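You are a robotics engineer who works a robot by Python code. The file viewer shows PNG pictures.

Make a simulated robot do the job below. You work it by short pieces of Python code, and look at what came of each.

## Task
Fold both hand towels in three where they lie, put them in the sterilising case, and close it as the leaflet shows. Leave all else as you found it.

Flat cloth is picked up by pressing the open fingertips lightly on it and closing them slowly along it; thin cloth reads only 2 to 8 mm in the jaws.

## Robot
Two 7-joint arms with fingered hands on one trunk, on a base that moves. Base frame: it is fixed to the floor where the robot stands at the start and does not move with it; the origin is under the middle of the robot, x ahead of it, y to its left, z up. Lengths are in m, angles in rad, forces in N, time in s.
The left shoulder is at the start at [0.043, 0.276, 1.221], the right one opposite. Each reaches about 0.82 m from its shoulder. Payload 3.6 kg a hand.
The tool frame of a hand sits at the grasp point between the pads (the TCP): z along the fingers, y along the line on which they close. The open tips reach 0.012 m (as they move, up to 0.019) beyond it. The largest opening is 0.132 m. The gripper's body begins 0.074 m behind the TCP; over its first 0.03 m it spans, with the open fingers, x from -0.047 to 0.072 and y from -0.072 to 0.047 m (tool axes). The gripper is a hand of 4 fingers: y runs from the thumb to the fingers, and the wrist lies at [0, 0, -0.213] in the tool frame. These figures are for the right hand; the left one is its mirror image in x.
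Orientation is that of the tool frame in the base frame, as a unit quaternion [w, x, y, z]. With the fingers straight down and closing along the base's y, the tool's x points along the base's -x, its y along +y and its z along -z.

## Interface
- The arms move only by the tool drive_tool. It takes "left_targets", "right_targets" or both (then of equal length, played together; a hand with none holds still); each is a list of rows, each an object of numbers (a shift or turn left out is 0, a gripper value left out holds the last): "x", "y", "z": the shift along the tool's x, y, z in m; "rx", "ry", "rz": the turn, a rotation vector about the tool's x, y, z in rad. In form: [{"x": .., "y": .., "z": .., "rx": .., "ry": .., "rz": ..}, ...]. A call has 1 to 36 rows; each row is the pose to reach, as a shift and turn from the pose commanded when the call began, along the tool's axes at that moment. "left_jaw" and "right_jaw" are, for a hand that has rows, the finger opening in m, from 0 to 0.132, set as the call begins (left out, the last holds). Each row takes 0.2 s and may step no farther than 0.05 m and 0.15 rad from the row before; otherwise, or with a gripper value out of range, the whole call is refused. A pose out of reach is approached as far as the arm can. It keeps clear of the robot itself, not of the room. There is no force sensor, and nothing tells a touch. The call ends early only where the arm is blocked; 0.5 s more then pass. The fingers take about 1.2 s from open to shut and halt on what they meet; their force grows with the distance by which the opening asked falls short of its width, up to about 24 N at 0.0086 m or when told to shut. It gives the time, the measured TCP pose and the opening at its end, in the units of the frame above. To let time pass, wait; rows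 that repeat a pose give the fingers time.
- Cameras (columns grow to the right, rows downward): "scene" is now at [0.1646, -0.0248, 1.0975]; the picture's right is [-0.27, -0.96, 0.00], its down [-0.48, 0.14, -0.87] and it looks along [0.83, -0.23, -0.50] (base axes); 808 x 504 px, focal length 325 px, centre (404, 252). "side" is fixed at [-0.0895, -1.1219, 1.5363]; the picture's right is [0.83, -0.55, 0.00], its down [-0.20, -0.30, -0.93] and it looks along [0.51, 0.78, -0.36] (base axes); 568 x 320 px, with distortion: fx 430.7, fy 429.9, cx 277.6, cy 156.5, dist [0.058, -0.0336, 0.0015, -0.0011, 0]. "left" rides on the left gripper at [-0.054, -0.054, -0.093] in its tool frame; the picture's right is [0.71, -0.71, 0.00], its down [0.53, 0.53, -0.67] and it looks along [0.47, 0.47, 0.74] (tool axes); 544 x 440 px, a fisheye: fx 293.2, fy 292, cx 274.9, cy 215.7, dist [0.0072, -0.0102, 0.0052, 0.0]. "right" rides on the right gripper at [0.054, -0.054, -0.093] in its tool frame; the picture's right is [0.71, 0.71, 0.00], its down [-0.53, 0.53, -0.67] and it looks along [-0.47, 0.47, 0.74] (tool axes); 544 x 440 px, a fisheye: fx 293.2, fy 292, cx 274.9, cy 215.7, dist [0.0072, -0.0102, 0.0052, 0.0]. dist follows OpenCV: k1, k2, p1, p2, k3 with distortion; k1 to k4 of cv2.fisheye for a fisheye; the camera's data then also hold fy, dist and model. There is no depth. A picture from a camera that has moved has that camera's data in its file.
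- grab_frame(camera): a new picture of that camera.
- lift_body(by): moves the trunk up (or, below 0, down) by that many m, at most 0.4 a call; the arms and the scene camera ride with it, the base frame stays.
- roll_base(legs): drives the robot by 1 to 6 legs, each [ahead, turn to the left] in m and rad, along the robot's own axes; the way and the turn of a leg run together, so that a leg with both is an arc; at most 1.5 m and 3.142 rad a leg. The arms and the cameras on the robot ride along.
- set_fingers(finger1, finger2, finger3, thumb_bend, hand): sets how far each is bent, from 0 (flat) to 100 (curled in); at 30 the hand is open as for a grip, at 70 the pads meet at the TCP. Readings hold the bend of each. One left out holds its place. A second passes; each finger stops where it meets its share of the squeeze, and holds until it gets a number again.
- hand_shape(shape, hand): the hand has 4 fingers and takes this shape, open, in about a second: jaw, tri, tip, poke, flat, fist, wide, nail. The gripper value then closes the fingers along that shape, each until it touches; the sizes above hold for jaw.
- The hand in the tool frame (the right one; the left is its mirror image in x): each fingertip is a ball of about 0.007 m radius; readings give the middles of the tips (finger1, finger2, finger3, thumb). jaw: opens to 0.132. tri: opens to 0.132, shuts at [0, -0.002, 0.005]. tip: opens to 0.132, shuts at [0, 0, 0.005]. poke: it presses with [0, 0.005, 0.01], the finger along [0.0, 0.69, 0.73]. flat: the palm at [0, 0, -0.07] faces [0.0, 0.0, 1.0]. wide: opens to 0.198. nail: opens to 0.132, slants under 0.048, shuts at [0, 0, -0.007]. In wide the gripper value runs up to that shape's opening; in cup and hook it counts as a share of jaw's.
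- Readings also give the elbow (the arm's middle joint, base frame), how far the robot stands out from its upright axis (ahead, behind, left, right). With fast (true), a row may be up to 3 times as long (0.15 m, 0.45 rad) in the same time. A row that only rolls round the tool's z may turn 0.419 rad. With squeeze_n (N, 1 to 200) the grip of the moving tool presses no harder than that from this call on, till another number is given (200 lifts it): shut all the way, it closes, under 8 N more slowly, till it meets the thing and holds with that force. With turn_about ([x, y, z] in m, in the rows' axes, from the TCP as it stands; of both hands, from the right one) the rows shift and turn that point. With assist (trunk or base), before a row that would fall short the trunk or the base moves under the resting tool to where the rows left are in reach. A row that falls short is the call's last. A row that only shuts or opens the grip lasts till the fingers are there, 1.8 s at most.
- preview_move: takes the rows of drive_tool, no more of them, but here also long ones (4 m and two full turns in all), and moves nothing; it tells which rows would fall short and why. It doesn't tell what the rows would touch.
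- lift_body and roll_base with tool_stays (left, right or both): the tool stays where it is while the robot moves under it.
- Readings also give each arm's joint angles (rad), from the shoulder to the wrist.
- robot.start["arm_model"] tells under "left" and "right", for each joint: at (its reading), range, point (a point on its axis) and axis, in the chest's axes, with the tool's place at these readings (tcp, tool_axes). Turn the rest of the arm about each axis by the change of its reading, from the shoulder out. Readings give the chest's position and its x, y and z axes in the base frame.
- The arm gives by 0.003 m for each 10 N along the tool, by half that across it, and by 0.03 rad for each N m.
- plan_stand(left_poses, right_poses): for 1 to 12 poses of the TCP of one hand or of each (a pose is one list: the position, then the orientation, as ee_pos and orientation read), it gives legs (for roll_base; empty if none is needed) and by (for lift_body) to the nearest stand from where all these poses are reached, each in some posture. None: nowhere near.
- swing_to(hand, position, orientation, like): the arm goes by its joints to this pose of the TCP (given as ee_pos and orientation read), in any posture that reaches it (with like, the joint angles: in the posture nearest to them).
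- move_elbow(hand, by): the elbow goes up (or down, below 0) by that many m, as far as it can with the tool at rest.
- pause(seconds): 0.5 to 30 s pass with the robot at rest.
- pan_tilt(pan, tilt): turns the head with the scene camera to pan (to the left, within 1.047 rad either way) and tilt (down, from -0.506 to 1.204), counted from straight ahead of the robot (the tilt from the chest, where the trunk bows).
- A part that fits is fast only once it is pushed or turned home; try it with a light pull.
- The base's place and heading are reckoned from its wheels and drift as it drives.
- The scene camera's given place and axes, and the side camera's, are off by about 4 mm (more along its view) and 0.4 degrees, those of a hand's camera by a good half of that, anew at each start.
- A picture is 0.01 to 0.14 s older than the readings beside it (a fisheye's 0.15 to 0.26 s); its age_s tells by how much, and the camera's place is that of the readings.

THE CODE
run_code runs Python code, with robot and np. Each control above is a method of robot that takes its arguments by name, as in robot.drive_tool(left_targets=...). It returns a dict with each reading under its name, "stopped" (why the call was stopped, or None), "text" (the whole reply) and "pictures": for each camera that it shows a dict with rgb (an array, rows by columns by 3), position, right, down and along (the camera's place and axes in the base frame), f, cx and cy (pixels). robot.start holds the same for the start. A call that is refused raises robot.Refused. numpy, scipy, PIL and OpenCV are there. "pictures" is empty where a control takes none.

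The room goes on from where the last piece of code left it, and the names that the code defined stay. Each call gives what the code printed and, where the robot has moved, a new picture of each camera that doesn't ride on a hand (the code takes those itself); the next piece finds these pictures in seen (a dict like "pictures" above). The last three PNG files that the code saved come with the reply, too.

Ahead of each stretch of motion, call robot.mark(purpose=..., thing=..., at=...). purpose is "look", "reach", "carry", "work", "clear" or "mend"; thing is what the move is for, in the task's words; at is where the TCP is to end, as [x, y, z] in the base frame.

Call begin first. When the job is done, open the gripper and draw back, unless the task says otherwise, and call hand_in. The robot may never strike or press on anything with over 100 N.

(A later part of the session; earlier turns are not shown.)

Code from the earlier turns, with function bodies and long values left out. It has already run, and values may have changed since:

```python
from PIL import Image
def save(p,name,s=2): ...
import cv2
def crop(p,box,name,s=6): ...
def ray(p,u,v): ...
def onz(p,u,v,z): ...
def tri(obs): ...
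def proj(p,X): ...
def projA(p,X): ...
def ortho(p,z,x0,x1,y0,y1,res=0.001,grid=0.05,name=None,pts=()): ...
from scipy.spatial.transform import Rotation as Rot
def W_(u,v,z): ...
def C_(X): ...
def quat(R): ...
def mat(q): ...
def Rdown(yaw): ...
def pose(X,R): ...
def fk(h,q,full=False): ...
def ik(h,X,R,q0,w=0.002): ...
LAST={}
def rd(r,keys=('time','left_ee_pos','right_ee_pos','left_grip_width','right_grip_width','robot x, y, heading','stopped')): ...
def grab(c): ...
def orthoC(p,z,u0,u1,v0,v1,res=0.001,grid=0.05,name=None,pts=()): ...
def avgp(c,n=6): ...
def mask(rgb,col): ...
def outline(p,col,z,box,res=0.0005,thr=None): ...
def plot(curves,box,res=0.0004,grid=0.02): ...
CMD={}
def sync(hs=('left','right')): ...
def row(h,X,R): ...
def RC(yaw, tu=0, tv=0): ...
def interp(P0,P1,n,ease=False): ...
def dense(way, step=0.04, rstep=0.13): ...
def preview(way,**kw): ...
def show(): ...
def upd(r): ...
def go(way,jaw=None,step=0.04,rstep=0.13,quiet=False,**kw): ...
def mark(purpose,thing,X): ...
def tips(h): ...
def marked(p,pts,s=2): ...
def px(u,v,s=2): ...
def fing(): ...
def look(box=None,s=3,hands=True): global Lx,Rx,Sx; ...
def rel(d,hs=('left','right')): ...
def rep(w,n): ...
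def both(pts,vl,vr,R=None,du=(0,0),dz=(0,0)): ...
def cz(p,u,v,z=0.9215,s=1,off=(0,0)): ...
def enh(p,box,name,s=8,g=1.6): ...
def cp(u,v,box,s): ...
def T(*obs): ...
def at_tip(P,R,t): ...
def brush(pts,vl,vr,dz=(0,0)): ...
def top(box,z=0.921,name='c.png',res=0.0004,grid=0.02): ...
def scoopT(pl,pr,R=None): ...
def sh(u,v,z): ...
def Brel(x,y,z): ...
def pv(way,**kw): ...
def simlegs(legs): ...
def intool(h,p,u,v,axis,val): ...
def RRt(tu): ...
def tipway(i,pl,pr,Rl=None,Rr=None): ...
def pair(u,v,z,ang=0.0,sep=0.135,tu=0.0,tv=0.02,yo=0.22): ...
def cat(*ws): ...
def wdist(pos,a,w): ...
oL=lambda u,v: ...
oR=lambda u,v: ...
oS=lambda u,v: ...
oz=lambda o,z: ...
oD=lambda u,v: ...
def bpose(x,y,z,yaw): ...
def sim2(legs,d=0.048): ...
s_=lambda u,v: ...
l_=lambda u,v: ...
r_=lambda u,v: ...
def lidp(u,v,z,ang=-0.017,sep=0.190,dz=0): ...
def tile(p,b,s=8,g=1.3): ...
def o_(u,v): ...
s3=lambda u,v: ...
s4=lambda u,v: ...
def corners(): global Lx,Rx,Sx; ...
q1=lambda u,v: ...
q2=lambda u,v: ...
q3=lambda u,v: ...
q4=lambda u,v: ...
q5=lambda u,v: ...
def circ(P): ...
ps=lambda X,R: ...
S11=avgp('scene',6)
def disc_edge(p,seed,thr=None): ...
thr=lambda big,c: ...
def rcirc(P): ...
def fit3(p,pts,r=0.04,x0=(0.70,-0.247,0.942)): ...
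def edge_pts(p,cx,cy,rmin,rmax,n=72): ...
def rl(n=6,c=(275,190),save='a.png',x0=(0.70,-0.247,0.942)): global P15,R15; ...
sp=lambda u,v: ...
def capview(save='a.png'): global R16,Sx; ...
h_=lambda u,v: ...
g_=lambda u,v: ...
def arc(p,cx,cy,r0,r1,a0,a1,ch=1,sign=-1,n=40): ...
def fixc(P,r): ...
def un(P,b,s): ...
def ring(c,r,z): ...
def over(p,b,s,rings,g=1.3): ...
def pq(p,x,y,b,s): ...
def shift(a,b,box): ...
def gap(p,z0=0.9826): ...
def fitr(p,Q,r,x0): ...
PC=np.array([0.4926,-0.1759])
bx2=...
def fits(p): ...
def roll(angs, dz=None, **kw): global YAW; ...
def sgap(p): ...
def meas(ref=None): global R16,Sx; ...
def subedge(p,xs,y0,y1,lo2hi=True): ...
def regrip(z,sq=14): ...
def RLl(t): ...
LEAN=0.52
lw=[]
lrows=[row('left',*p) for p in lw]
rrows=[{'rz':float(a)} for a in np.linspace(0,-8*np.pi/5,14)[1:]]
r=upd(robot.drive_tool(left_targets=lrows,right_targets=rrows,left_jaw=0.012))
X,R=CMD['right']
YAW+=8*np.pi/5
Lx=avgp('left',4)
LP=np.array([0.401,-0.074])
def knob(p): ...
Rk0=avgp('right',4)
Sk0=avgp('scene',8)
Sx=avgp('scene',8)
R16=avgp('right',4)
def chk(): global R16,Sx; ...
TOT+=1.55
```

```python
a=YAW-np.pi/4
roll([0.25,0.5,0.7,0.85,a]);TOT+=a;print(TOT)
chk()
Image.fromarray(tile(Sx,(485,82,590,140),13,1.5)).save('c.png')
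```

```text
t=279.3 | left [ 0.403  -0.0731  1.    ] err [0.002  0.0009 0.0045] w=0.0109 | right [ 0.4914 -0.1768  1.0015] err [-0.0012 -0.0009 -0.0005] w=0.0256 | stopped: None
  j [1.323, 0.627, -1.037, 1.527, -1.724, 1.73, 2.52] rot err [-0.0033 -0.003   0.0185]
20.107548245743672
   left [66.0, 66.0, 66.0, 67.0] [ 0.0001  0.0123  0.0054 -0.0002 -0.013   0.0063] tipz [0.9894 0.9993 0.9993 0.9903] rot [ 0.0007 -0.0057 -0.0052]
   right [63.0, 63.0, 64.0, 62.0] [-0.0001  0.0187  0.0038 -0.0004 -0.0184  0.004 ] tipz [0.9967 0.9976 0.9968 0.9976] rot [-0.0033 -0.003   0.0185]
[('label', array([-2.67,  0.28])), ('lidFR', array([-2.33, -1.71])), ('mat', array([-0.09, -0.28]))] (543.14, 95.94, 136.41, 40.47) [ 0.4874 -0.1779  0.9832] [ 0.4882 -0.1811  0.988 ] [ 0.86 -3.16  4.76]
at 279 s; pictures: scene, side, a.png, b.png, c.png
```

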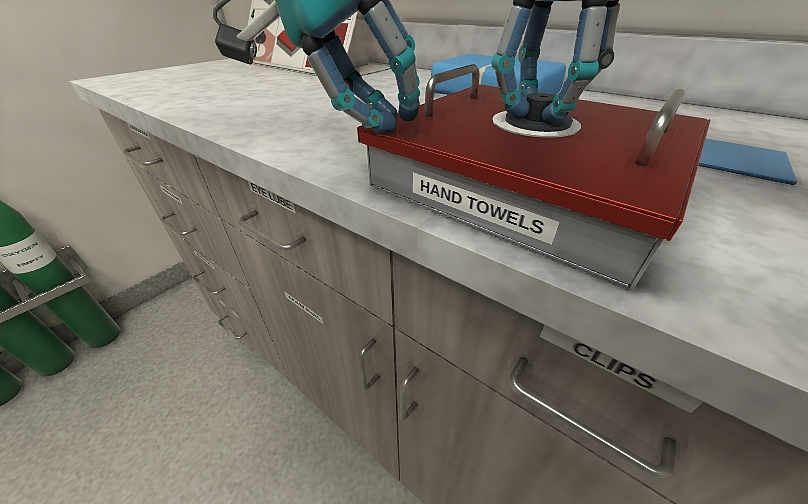

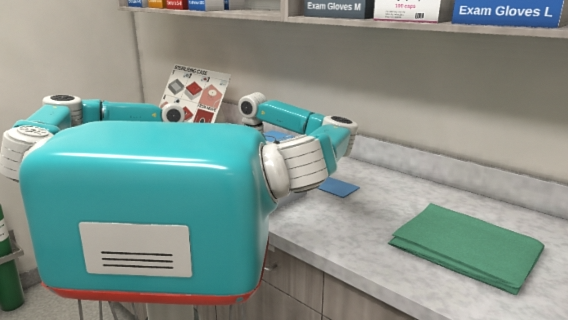

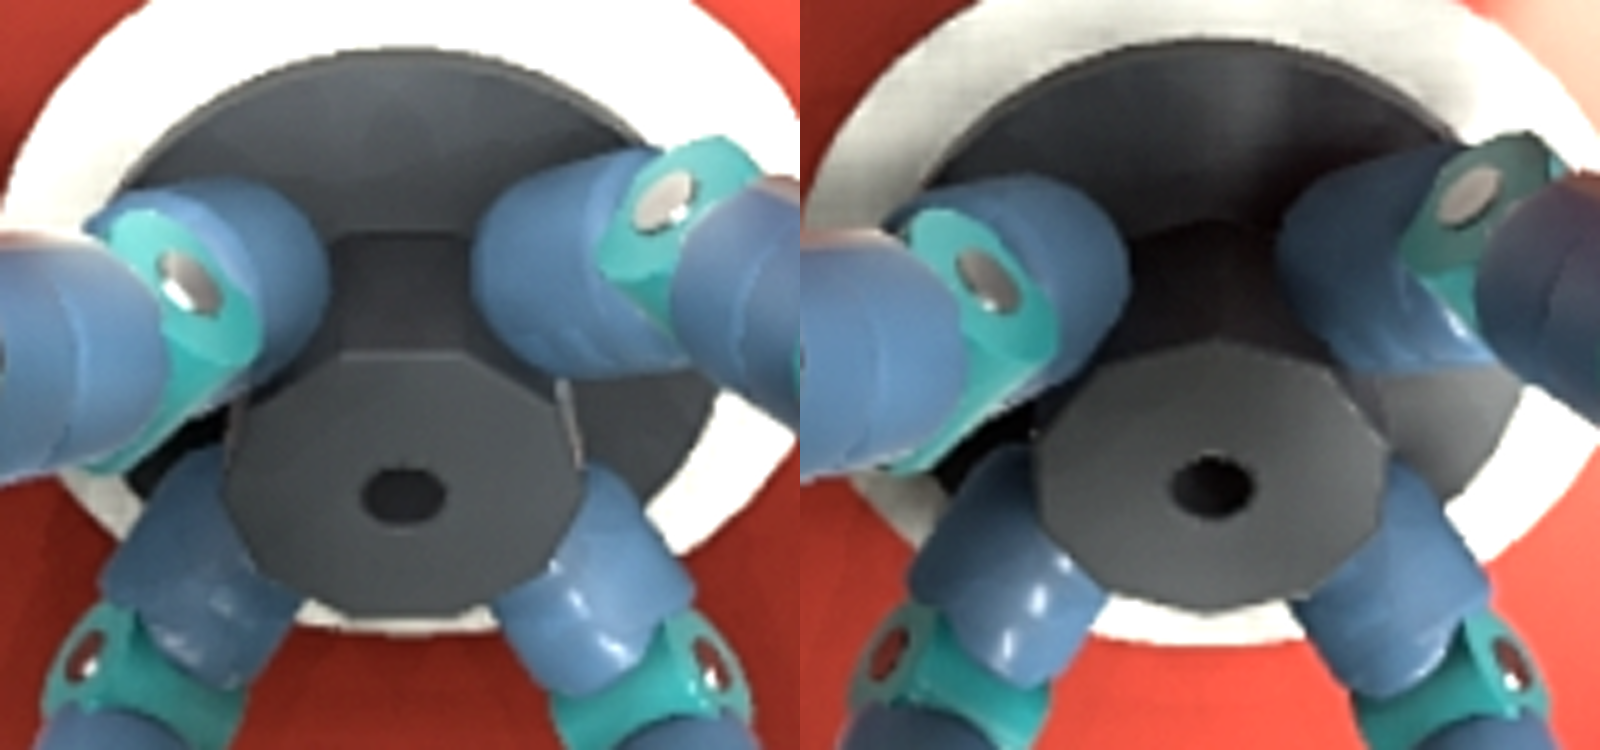

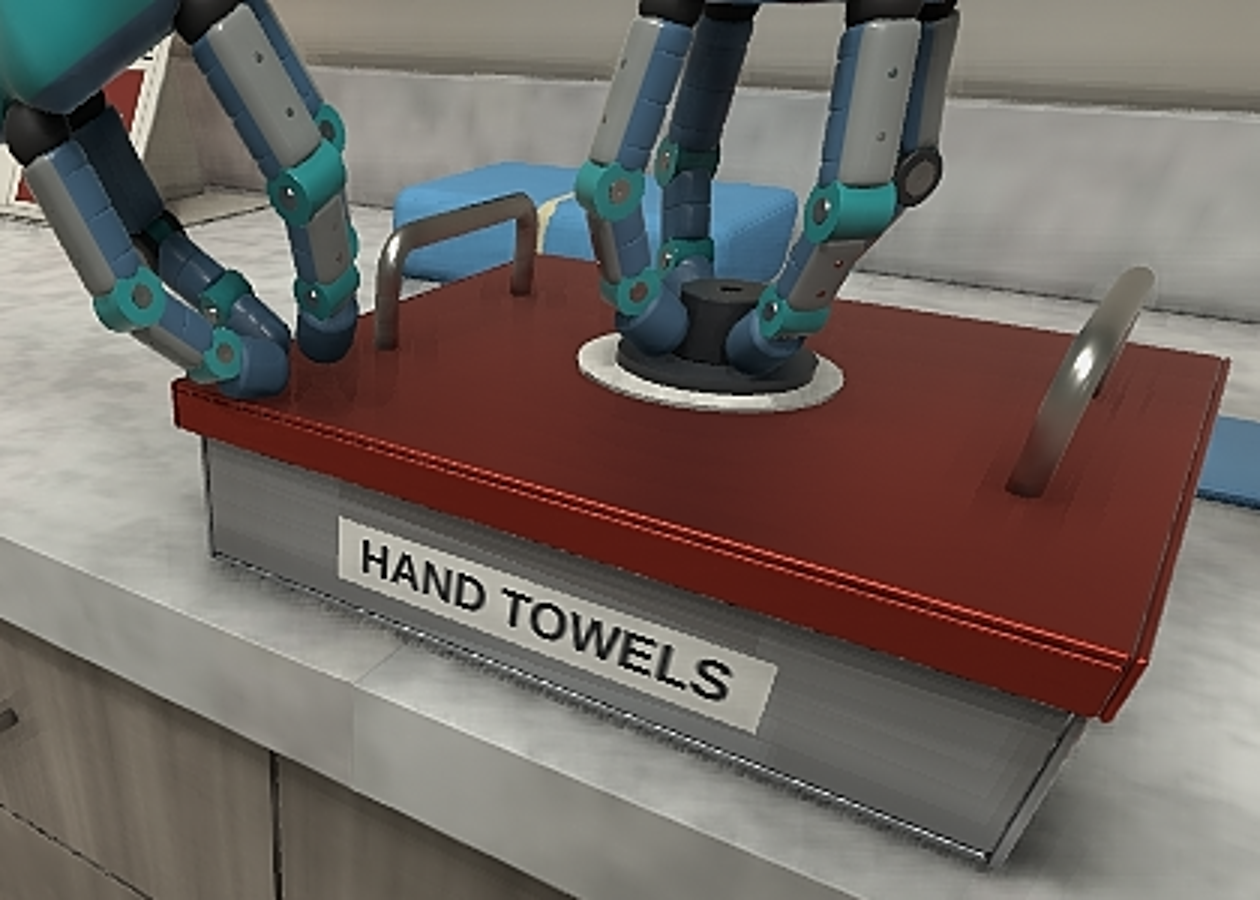

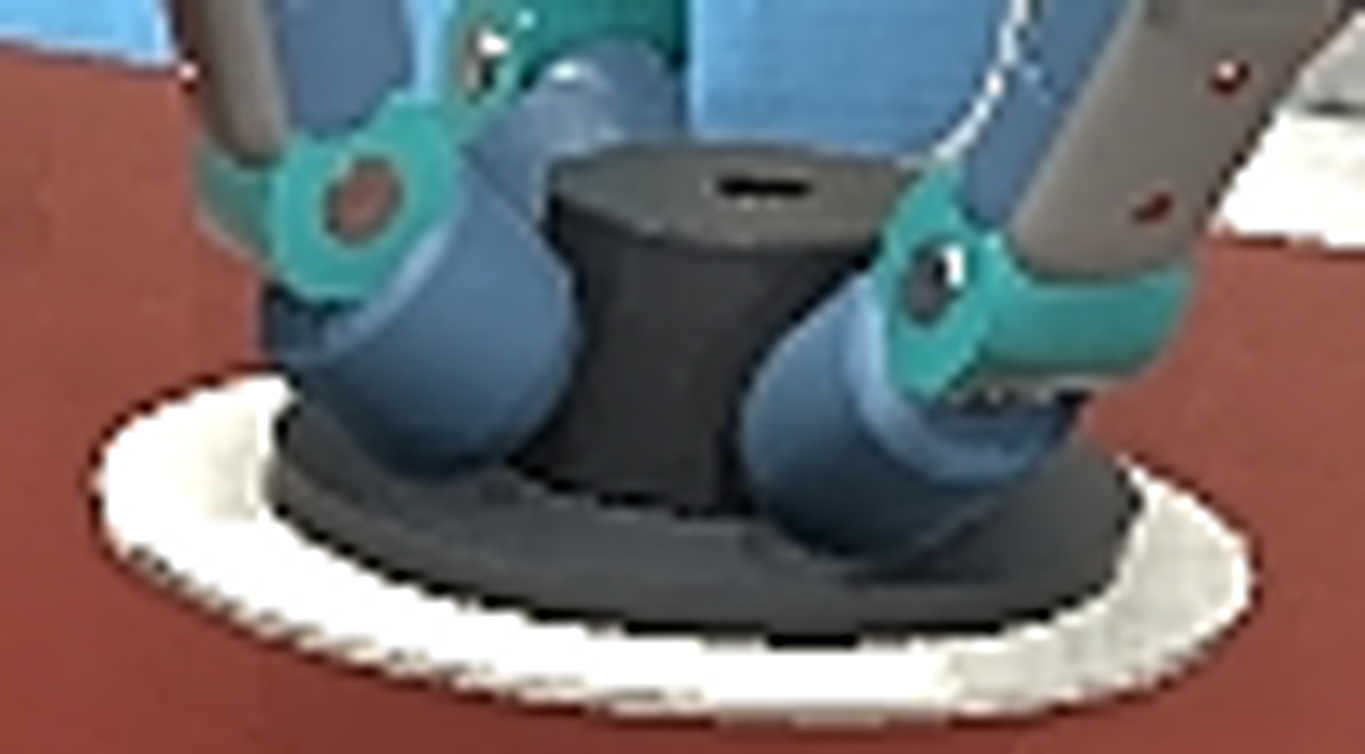

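```python
mark('clear','sterilising case',W_(0.41,-0.37,1.11))
upd(robot.drive_tool(right_targets=[{}],right_jaw=0.052));show()
assert LAST['right_grip_width']>0.04
rw=[(0.4925,-0.176,1.012),(0.4925,-0.177,1.035),(0.489,-0.188,1.062),(0.478,-0.215,1.084),(0.463,-0.25,1.098),(0.447,-0.285,1.106),(0.432,-0.32,1.11),(0.42,-0.348,1.11),(0.412,-0.365,1.11),(0.41,-0.37,1.11)]
lw2=[(0.401,-0.074,1.005),(0.396,-0.068,1.022),(0.383,-0.053,1.04),(0.364,-0.031,1.054),(0.343,-0.007,1.063),(0.322,0.017,1.068),(0.303,0.039,1.07),(0.289,0.056,1.07),(0.282,0.065,1.07),(0.28,0.067,1.07)]
way={'right':[(W_(*p),RC(YAW+0.25*min(1,max(0,(i-2)/6)))) for i,p in enumerate(rw)],'left':[(W_(*p),RLl(LEAN*(1-0.7*max(0,(i-1)/8)))) for i,p in enumerate(lw2)]}
s=pv(way);print(s)
if 'every row' in s:
    go({h:w[:3] for h,w in way.items()},quiet=True) if False else None
    go(way,jaw={'left':0.03,'right':None})
fing()
Sx=avgp('scene',12);Rx=avgp('right',4);Lx=avgp('left',4)
crop(Sx,(330,40,730,310),'a.png',4)
Image.fromarray(cv2.resize(np.hstack([Lx['rgb'],Rx['rgb']]),None,fx=1.6,fy=1.6,interpolation=cv2.INTER_CUBIC)).save('b.png')
Image.fromarray(tile(Sx,(485,82,590,140),13,1.5)).save('c.png');print(sgap(Sx))
```

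```text
t=280.5 | left [ 0.4038 -0.0739  0.999 ] err [0.0028 0.0001 0.0035] w=0.0113 | right [ 0.492  -0.1761  1.0019] err [-0.0006 -0.0002 -0.0001] w=0.0517 | stopped: None
every row is in reach
t=283.0 | left [0.2804 0.0669 1.0708] err [ 0.0004 -0.0001  0.0008] w=0.0297 | right [ 0.4105 -0.371   1.1092] err [ 0.0005 -0.001  -0.0008] w=0.0525 | stopped: None
   left [61.0, 61.0, 61.0, 61.0] [ 0.0003  0.0217  0.0053  0.     -0.0213  0.0052] tipz [1.0634 1.0678 1.0677 1.0635] rot [ 0.0036 -0.0025  0.0029]
   right [54.0, 55.0, 54.0, 54.0] [ 0.0007  0.0322  0.0048  0.     -0.0331  0.0054] tipz [1.1038 1.1043 1.1046 1.1039] rot [ 0.0067 -0.0059 -0.0018]
(543.73, 94.77, 135.15, 40.38)
at 283 s; pictures: scene, side, a.png, b.png, c.png
```

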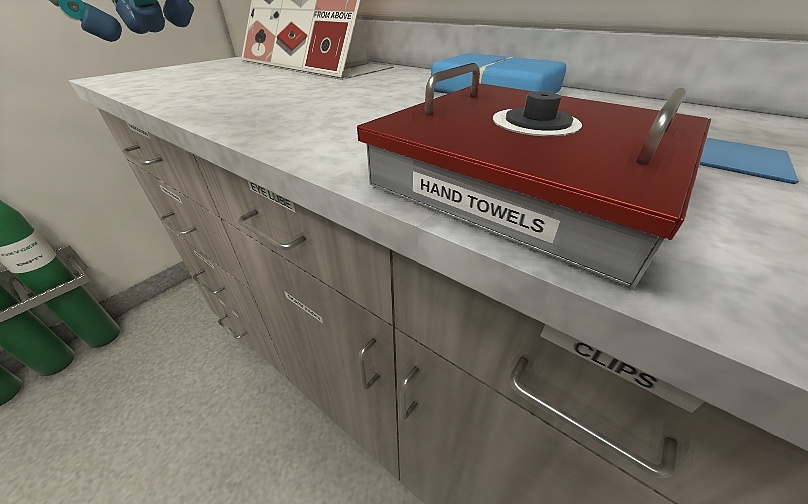

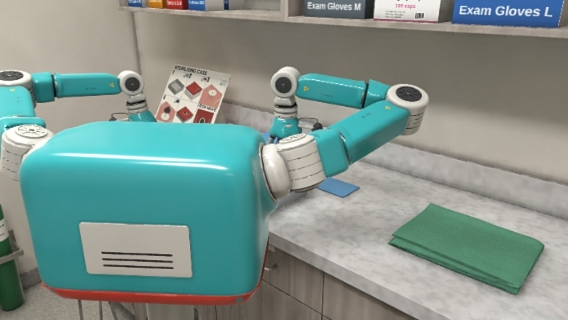

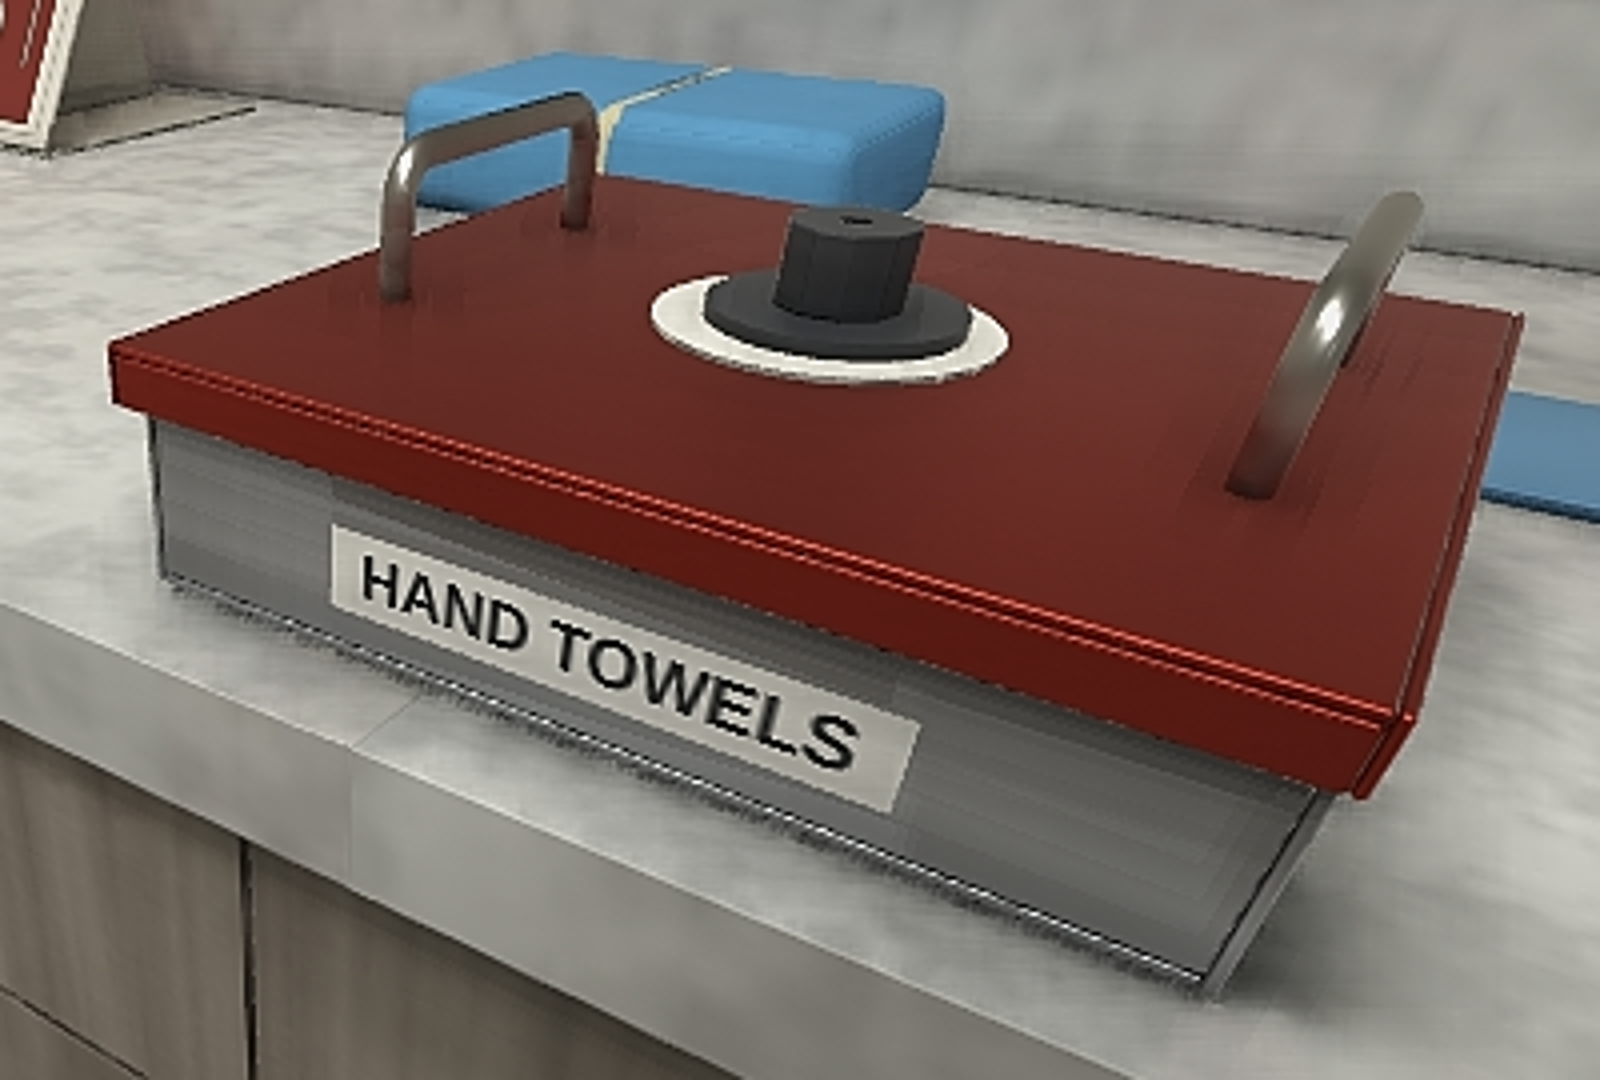

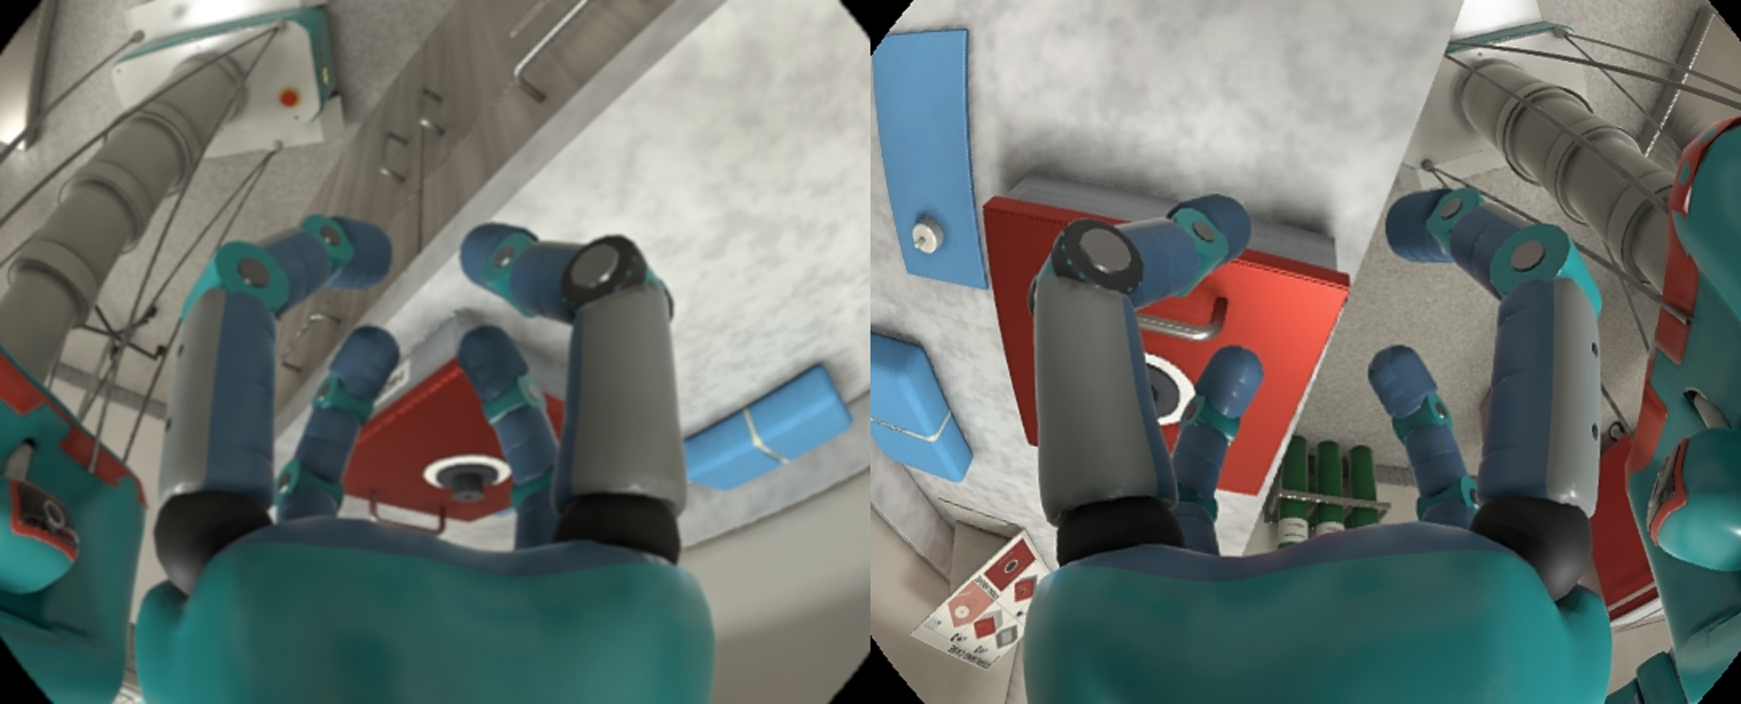

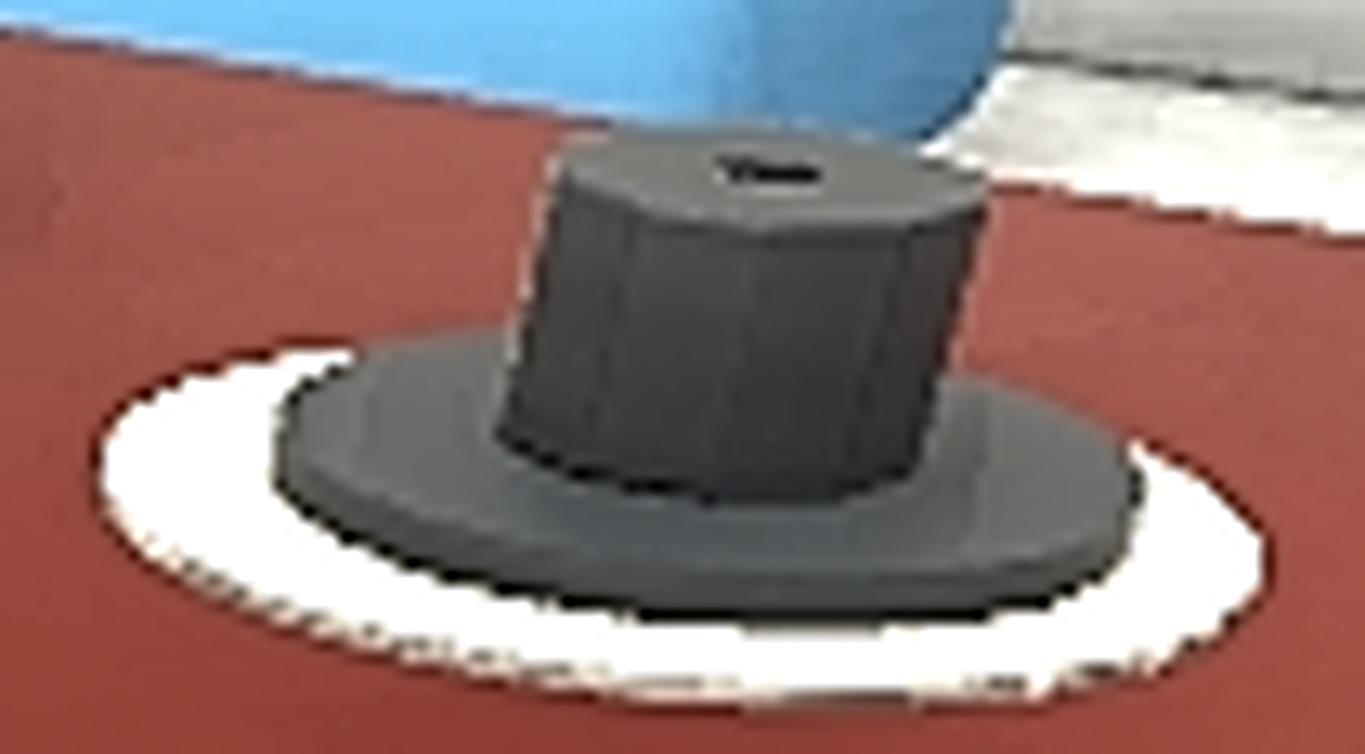

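```python
q=lambda x,y:pq(Sx,x,y,(330,40),4)
h=lambda x,y:(Rx,(x-870.4+0.5)/1.6-0.5,(y+0.5)/1.6-0.5)
print('FL',T(q(108,346),h(1256,496)),'FR',T(q(1404,712),h(1349,290)),'BR',T(q(1522,315),h(984,208)))
for nm,p in (('before',S11),('now',Sx)):
    g=p['rgb']
    print(nm,C_(p['position']))
print('case foot now',oz(q(163,578),0.92),oz(q(1208,985),0.92))
print('case foot before',oz((S11,371,186),0.92),oz((S11,638,284),0.92))
Image.fromarray(np.vstack([tile(S11,(340,60,730,300),3,1.2),tile(Sx,(340,60,730,300),3,1.2)])).save('a.png')
```

```text
FL (array([ 0.3812, -0.0444,  0.9804]), [0.0013, 0.0013]) FR (array([ 0.3689, -0.3025,  0.9846]), [0.0013, 0.0013]) BR (array([ 0.5915, -0.3144,  0.9867]), [0.0006, 0.0006])
before [ 0.1513 -0.2698  1.0847]
now [ 0.1515 -0.27    1.0843]
case foot now [ 0.3869 -0.0509  0.92  ] [ 0.3801 -0.3025  0.92  ]
case foot before [ 0.3844 -0.0536  0.92  ] [ 0.3854 -0.3057  0.92  ]
at 283 s; pictures: a.png
```

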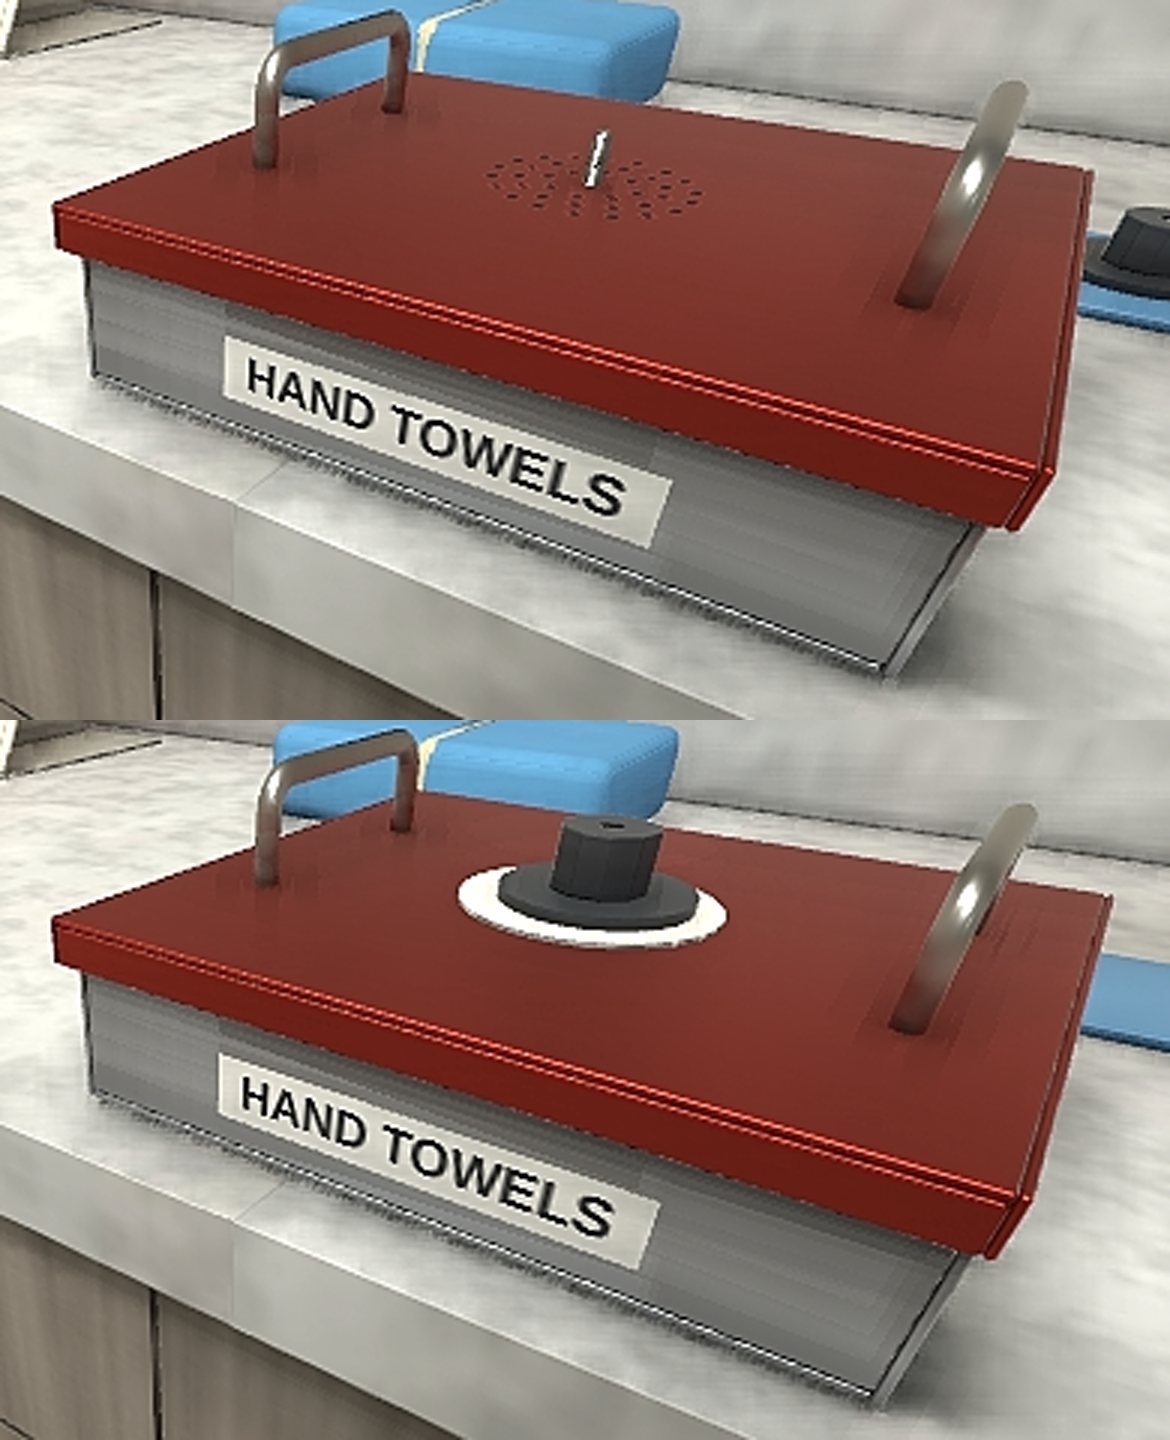

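Request:
hand_in()

```text
Handed in.
```

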